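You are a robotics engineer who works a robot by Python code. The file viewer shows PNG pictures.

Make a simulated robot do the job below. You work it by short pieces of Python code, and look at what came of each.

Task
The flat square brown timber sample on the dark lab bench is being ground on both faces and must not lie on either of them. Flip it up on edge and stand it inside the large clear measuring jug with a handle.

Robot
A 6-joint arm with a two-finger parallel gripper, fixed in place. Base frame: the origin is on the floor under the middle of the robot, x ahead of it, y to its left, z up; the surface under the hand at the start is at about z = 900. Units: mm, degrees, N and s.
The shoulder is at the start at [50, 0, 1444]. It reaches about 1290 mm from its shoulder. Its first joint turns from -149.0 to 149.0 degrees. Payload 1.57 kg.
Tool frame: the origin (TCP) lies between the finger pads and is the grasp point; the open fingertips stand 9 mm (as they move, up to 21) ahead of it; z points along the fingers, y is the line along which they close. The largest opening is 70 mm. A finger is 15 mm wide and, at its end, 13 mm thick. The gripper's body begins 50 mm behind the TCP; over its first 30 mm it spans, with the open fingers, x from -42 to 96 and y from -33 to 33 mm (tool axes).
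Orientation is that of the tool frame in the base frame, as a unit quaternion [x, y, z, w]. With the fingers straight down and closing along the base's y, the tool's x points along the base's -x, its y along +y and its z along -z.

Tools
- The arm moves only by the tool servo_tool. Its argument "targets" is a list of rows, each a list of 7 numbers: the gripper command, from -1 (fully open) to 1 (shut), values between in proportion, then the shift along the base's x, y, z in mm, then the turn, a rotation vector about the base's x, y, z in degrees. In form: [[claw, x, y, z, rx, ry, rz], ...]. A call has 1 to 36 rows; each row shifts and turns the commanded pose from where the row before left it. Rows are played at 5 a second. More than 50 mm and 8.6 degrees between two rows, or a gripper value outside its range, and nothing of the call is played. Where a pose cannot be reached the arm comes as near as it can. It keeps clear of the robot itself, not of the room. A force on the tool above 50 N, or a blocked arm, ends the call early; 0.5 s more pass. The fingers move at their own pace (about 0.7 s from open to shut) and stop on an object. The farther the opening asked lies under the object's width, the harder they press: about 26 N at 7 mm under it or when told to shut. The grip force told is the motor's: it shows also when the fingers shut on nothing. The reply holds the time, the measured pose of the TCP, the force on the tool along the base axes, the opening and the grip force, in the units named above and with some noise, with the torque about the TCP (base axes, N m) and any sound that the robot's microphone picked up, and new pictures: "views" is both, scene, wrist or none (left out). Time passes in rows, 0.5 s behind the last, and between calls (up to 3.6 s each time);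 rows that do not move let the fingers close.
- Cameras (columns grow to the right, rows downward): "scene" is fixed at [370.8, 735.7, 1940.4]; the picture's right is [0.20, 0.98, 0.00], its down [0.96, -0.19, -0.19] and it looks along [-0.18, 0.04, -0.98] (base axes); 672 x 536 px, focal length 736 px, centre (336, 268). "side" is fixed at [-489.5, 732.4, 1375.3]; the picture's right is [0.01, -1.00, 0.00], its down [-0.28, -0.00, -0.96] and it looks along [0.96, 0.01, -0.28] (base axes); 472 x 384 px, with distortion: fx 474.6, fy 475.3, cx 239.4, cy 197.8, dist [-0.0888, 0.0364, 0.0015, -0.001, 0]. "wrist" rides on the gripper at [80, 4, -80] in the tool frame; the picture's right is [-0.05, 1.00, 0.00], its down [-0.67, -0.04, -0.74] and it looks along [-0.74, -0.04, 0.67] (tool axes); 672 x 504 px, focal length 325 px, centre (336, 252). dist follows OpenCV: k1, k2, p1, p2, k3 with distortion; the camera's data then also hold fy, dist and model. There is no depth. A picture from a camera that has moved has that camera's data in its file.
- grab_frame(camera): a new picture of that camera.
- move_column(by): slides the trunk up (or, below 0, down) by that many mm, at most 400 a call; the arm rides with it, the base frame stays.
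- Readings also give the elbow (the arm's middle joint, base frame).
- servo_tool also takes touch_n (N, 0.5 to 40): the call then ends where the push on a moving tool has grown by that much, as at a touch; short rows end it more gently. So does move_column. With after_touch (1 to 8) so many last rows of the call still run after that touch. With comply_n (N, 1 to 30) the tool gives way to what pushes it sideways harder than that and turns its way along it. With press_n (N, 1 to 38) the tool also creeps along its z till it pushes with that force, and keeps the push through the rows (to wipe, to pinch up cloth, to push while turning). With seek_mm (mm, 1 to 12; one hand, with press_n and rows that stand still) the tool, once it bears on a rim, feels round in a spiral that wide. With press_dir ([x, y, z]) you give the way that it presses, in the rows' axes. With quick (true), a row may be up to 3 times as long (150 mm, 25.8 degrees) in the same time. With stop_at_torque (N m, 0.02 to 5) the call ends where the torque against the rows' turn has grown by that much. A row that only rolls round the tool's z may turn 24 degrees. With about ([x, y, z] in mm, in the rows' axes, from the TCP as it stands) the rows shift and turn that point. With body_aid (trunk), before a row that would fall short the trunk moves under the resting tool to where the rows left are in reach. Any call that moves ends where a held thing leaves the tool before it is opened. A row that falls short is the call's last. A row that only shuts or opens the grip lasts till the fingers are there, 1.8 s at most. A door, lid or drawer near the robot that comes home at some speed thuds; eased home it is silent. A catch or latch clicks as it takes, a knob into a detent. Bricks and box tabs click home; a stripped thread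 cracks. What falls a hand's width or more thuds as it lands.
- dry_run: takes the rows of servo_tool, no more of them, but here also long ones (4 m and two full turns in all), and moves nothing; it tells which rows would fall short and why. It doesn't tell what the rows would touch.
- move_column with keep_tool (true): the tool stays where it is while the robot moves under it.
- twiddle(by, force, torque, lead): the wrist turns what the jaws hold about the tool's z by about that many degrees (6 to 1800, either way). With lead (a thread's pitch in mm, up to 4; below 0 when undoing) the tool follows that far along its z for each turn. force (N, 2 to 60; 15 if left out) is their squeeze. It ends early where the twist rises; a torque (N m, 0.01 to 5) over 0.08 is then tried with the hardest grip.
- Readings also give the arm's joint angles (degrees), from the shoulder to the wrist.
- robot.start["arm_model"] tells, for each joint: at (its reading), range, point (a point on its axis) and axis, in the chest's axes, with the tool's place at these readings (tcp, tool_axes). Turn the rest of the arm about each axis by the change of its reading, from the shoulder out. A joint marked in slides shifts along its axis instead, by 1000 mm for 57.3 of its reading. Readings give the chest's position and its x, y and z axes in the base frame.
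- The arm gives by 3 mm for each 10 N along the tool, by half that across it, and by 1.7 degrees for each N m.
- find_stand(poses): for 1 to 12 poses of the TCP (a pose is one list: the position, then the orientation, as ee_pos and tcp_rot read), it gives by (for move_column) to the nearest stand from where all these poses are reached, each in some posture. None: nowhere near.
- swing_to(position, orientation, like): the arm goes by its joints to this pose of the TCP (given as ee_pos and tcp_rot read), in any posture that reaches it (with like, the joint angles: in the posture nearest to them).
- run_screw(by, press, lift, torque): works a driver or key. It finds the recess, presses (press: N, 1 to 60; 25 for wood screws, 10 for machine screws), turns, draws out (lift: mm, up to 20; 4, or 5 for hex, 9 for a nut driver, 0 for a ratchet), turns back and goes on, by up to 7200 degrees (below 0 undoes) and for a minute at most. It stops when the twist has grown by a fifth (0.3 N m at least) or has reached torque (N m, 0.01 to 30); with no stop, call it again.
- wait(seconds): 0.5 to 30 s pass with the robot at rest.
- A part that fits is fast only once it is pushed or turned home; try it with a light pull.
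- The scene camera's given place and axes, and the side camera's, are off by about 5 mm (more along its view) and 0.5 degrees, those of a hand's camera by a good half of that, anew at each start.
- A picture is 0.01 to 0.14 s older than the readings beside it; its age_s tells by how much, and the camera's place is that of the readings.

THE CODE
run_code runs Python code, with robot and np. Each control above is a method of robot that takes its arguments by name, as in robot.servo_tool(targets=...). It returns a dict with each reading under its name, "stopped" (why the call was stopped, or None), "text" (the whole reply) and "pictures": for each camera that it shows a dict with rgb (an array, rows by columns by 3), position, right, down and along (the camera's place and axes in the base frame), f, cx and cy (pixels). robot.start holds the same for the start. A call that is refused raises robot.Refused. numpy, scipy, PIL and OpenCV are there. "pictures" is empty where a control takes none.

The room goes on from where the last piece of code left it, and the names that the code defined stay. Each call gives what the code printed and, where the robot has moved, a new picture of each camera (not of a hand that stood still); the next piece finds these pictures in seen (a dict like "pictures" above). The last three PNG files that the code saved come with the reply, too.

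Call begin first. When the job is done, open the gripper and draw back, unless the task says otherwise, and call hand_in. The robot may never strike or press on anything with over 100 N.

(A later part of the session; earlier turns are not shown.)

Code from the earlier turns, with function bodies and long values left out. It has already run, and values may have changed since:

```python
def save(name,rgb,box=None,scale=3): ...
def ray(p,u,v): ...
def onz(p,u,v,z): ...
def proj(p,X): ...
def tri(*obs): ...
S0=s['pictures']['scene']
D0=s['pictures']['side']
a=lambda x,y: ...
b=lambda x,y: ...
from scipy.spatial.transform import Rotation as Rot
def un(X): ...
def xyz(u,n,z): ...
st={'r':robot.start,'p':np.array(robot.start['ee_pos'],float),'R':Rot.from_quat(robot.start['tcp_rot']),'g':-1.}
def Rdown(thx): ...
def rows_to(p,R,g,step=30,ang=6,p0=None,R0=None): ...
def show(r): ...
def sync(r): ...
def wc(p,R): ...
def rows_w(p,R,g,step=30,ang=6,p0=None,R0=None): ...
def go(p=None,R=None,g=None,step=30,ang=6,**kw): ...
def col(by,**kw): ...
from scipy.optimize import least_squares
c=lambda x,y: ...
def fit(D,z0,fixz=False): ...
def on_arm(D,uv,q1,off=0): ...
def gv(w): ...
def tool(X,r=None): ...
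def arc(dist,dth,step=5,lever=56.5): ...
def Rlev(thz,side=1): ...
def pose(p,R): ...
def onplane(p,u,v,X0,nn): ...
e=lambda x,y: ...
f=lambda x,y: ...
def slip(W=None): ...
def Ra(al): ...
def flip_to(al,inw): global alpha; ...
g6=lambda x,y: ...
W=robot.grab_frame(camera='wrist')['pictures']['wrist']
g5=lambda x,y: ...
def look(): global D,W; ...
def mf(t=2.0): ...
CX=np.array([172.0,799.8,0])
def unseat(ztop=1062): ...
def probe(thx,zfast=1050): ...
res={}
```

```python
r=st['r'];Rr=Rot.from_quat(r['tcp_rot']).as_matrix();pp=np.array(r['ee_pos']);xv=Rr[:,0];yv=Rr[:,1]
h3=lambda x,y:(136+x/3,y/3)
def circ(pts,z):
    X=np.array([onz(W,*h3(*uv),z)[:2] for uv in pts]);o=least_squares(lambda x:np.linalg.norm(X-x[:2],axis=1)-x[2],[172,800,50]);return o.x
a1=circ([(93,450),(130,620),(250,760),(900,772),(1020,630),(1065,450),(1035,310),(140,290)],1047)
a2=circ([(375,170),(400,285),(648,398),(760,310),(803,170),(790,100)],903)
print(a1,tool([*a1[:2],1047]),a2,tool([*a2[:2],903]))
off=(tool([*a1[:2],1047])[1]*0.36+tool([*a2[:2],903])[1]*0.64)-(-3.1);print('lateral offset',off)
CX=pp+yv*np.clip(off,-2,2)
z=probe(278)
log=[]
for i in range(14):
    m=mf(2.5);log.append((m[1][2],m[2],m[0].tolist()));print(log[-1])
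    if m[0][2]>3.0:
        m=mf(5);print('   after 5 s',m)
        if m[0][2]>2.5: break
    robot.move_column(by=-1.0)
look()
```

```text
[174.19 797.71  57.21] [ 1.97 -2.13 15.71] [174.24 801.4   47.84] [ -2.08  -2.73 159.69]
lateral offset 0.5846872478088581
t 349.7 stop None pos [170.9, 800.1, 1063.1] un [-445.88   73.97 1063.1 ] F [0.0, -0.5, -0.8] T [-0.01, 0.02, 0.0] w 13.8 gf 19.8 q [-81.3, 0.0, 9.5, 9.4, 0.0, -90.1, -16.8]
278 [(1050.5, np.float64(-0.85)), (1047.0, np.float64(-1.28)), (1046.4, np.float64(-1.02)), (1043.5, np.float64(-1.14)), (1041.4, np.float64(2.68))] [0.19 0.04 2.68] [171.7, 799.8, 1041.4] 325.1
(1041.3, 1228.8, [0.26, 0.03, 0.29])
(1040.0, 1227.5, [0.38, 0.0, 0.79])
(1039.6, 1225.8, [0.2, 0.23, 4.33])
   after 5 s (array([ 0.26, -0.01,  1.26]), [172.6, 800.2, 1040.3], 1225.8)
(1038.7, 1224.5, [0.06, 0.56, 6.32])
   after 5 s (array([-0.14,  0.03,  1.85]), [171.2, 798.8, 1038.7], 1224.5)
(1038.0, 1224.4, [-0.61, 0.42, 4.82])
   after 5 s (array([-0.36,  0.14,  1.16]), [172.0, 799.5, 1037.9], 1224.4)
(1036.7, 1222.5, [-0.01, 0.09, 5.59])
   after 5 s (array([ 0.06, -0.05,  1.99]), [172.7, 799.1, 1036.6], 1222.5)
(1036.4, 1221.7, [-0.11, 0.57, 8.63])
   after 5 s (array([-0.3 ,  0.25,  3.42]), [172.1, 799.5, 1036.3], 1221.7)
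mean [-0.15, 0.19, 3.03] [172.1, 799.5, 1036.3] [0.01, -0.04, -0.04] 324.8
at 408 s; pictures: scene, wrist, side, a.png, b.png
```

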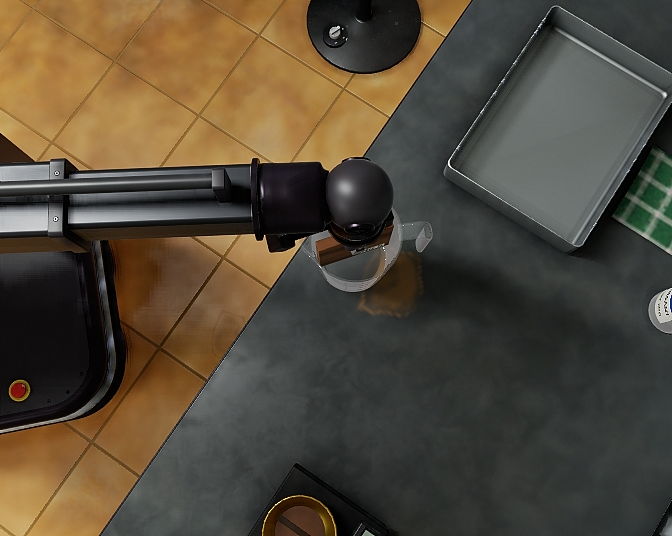

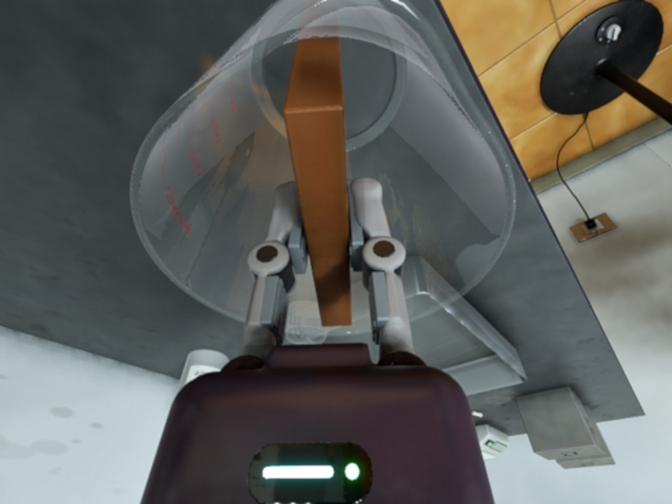

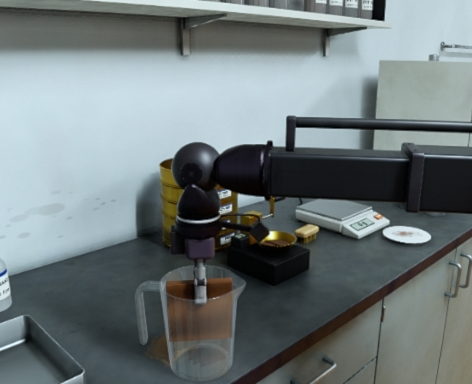

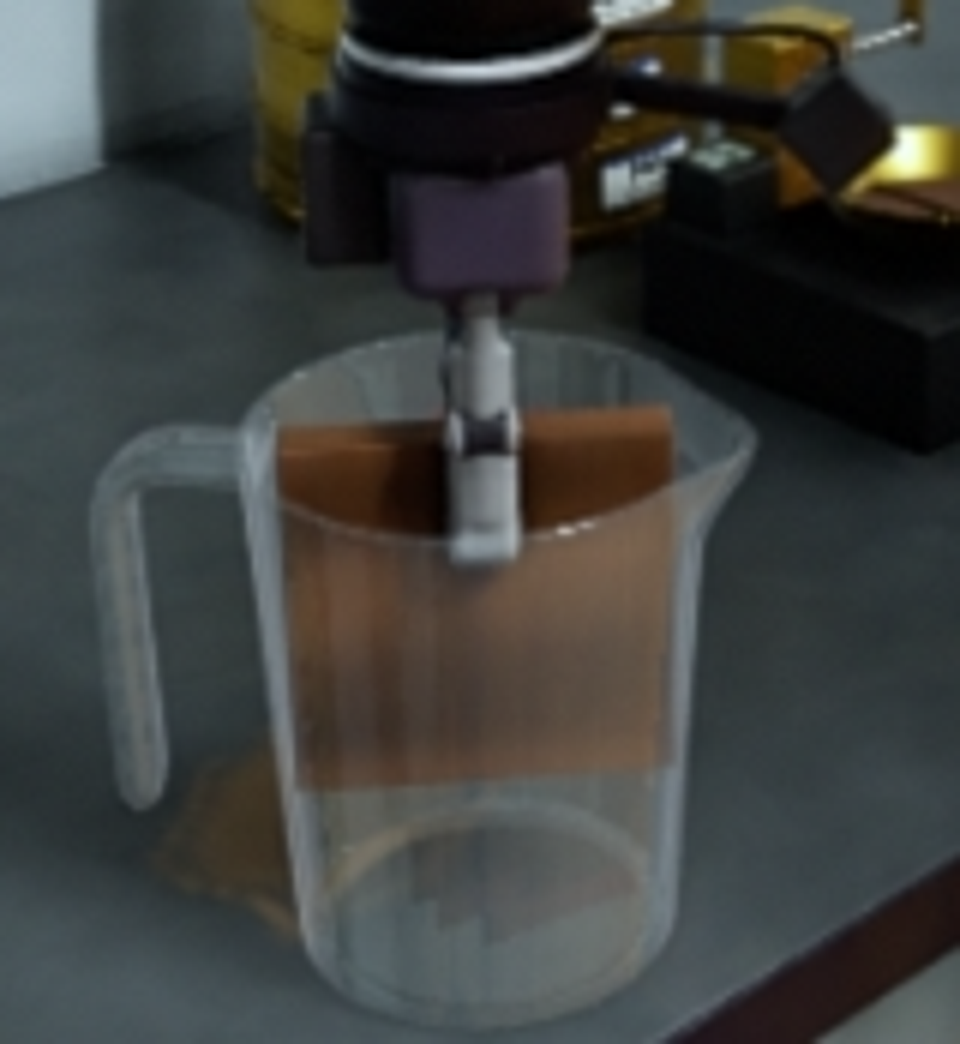

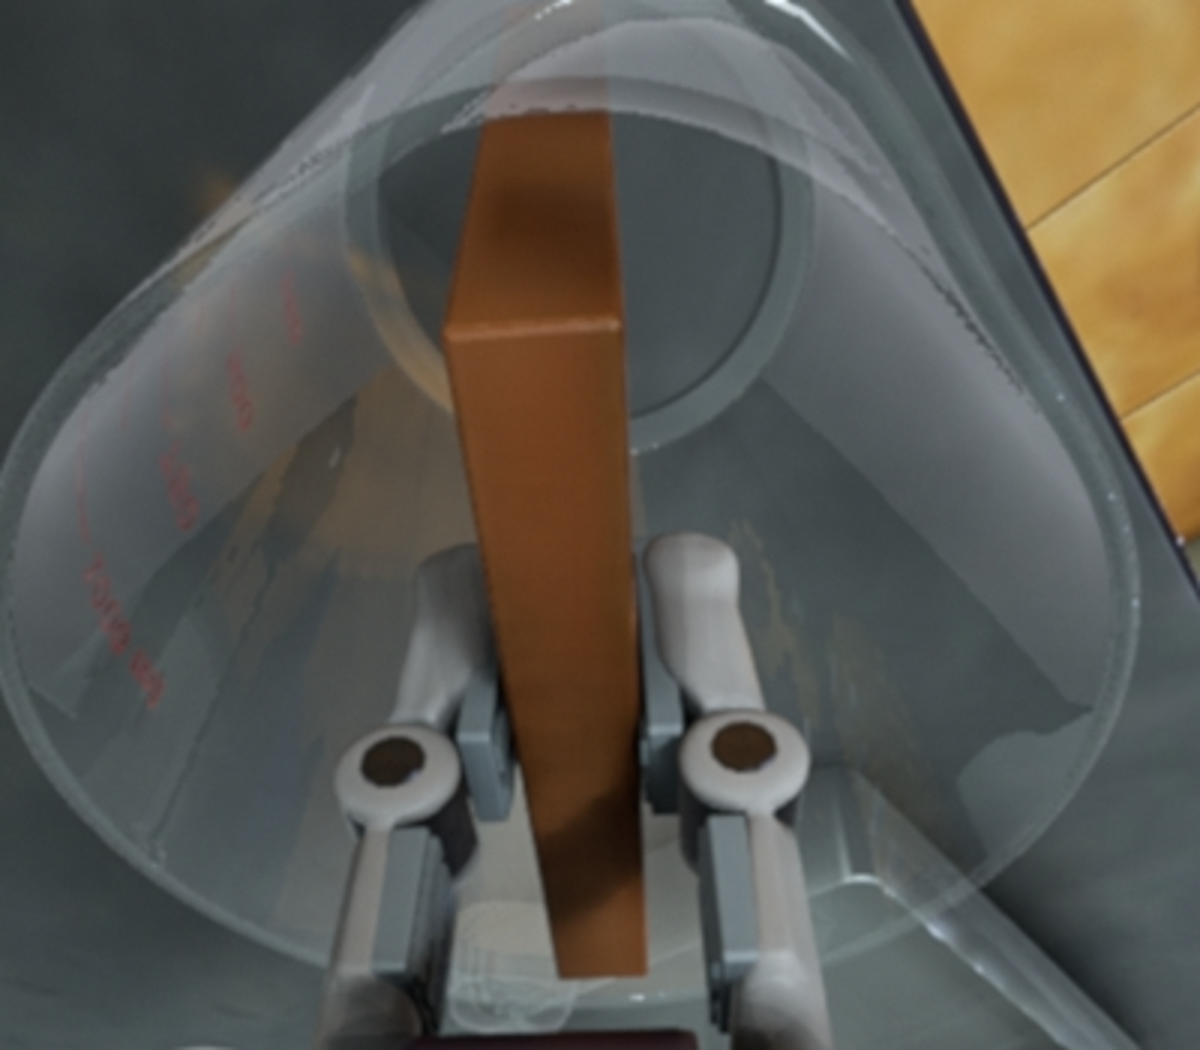

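```python
sync(st['r'])
r=robot.servo_tool(targets=[[gv(w),0,0,0,0,0,0] for w in (6,10,14,18,22,26,30,34,34)]);st['r']=r;st['g']=gv(34);show(r)
print(mf(2))
r=col(45,touch_n=4)
if not r['stopped']: r=col(80)
r=robot.wait(seconds=5);st['r']=r;show(r)
D=robot.grab_frame(camera='side')['pictures']['side'];save('a.png',D['rgb'],(120,210,280,384),6)
W=robot.grab_frame(camera='wrist')['pictures']['wrist'];save('b.png',W['rgb'],(176,0,496,280),4)
```

```text
t 411.0 stop None pos [171.8, 799.8, 1036.2] un [-445.03   74.4  1036.2 ] F [-0.3, -1.2, -0.2] T [0.03, 0.03, -0.02] w 33.6 gf 0.0 q [-81.4, 0.0, 9.4, 9.3, 0.0, -89.7, -16.6]
(array([ 0.19, -0.18,  0.01]), [171.7, 799.8, 1036.2], 1221.7)
t 416.4 stop None pos [170.9, 801.2, 1079.8] un [-446.66   74.75 1079.8 ] F [0.1, -0.8, 0.0] T [0.02, -0.01, 0.01] w 33.6 gf 0.0 q [-81.4, 0.0, 9.5, 9.3, 0.0, -89.7, -16.6]
t 417.8 stop None pos [171.6, 798.8, 1160.8] un [-444.47   73.55 1160.8 ] F [0.5, -0.2, 1.2] T [0.0, 0.01, -0.02] w 33.6 gf 0.1 q [-81.3, 0.0, 9.4, 9.3, 0.0, -89.7, -16.6]
t 422.8 stop None pos [171.6, 798.6, 1161.0] un [-444.33   73.41 1161.  ] F [-0.6, -0.3, -0.6] T [0.01, -0.01, -0.02] w 33.6 gf 0.1 q [-81.3, 0.0, 9.4, 9.3, 0.0, -89.7, -16.6]
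at 423 s; pictures: scene, wrist, side, a.png, b.png
```

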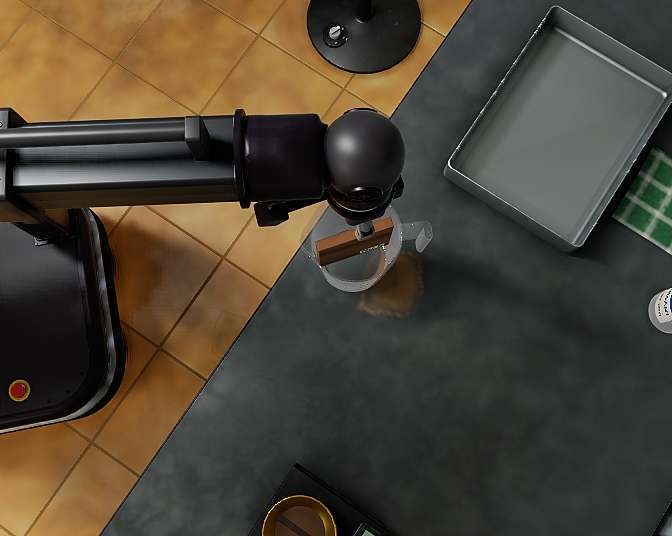

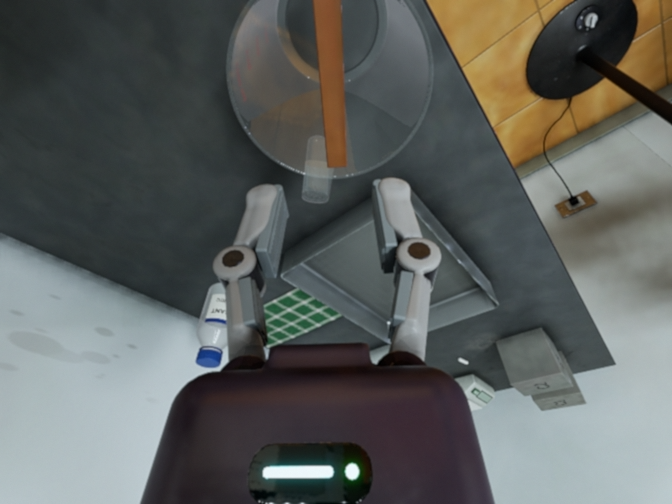

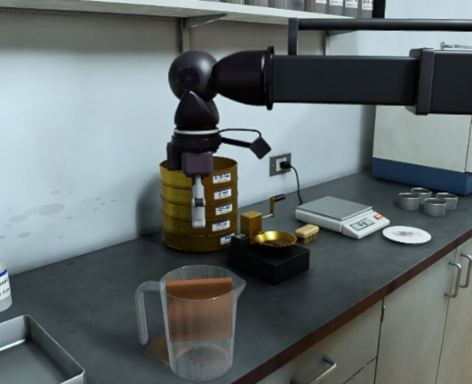

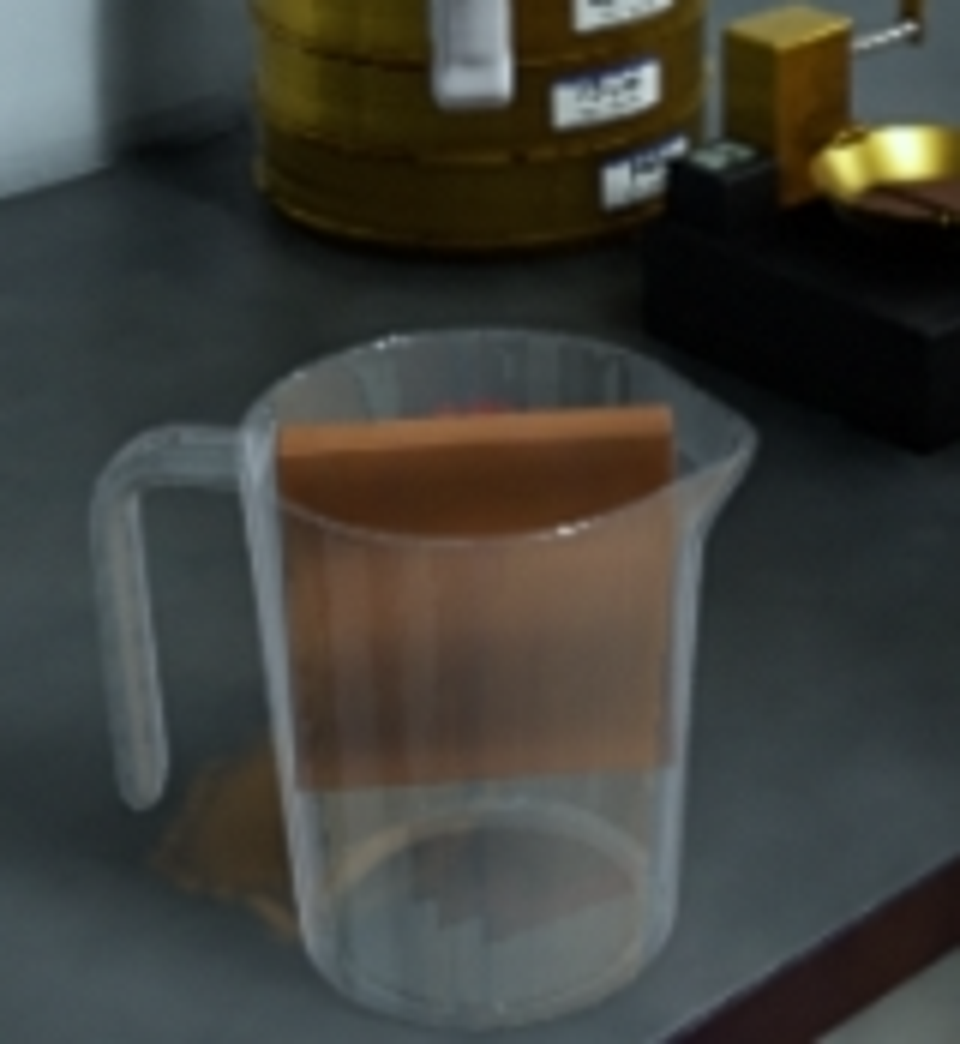

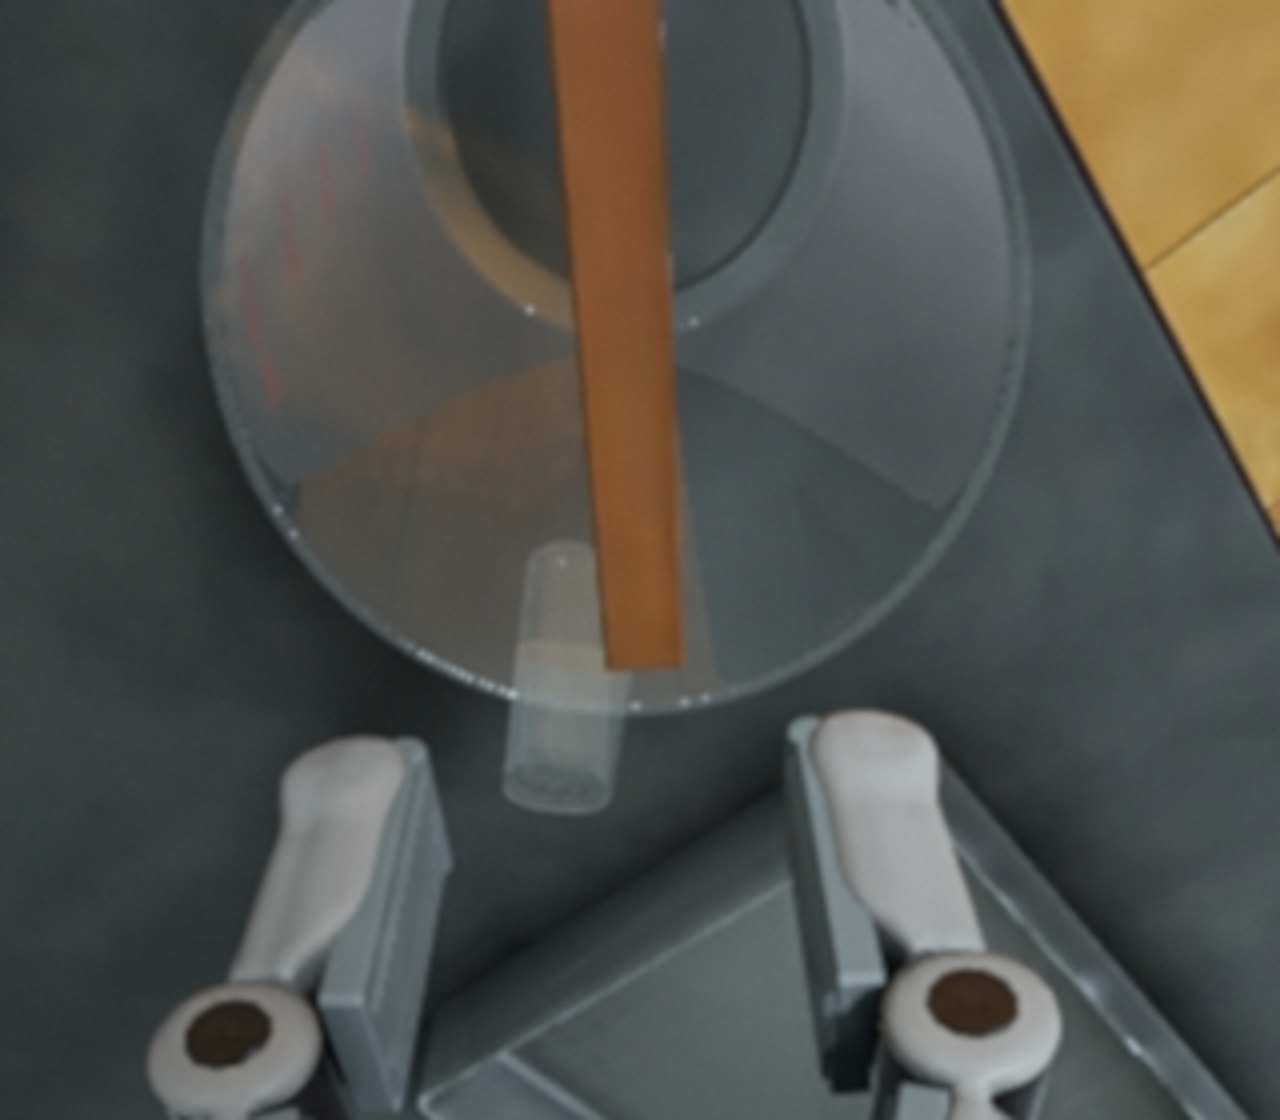

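```python
D1=D
r=col(60)
r=go(xyz(-230,-60,0),Rdown(250),g=-1)
Sa=robot.grab_frame(camera='scene')['pictures']['scene']
r=robot.wait(seconds=30);st['r']=r;show(r)
Sb=robot.grab_frame(camera='scene')['pictures']['scene'];D2=robot.grab_frame(camera='side')['pictures']['side']
save('a.png',np.hstack([x['rgb'][175:330,290:445] for x in (S0,Sa,Sb)]),None,3)
save('b.png',np.hstack([x['rgb'][250:384,125:260] for x in (D0,D1,D2)]),None,3.5)
save('c.png',np.vstack([x['rgb'][140:300,150:472] for x in (D0,D2)]),None,3.5)
```

```text
t 424.1 stop None pos [172.0, 799.3, 1219.7] un [-444.54   74.18 1219.7 ] F [-0.4, 0.4, 0.1] T [-0.02, 0.0, 0.01] w 33.6 gf 0.0 q [-81.4, 0.0, 9.5, 9.3, 0.0, -89.7, -16.6]
t 426.4 stop None pos [227.9, 553.6, 1220.8] un [-231.09  -59.72 1220.8 ] F [0.1, 0.1, 0.0] T [-0.02, 0.0, -0.01] w 69.8 gf 0.1 q [-72.1, 0.0, 2.9, 2.8, 0.0, -89.8, 2.3]
t 456.4 stop None pos [227.6, 553.1, 1220.8] un [-230.94  -60.29 1220.8 ] F [0.5, 0.2, 0.3] T [-0.01, -0.01, 0.01] w 69.8 gf 0.0 q [-72.2, 0.0, 2.9, 2.8, -0.1, -89.9, 2.3]
at 456 s; pictures: scene, wrist, side, a.png, b.png, c.png
```

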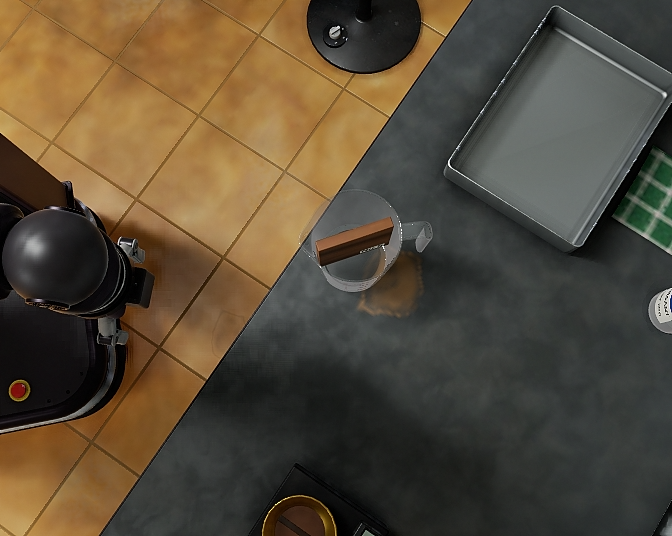

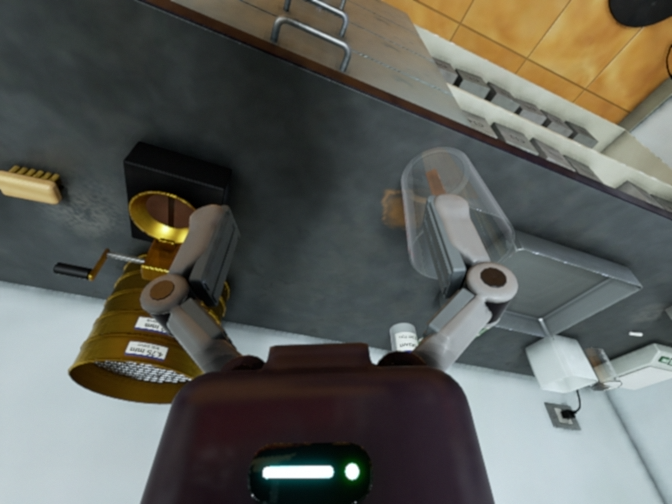

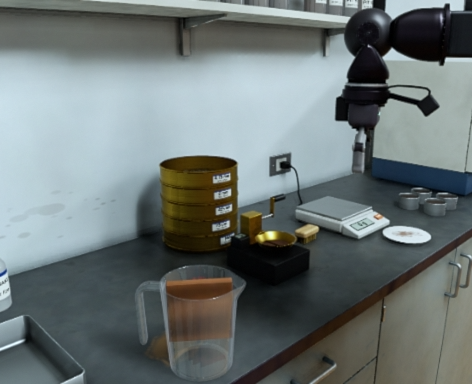

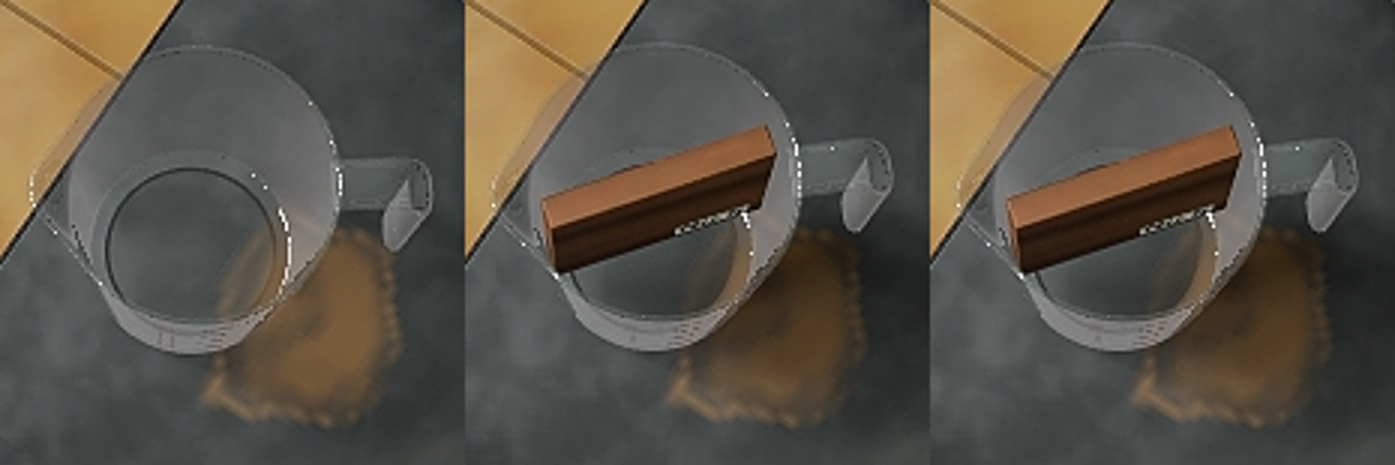

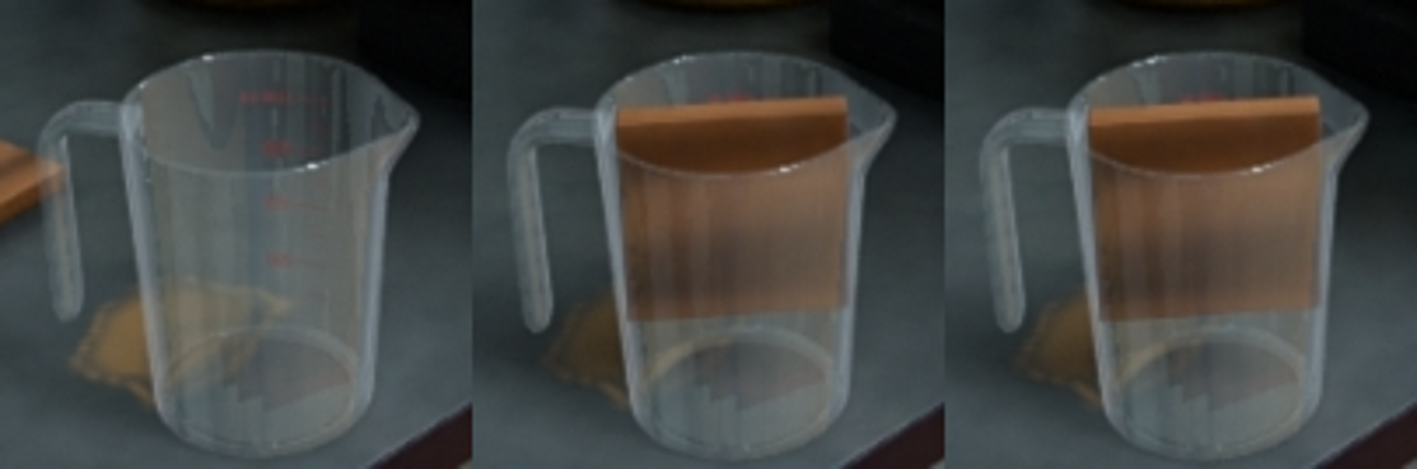

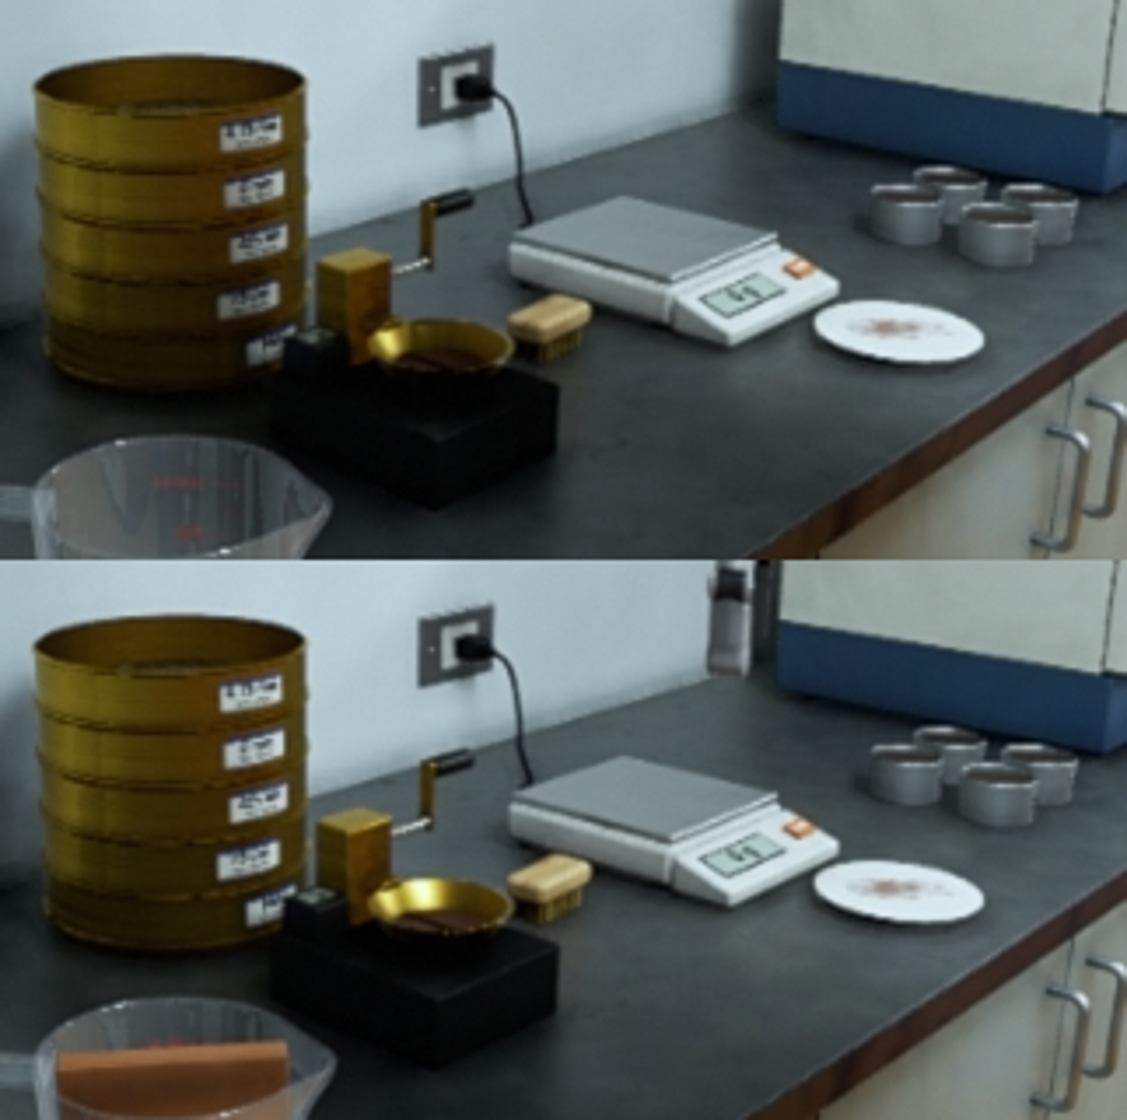

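Request:
hand_in()

```text
Handed in.
```

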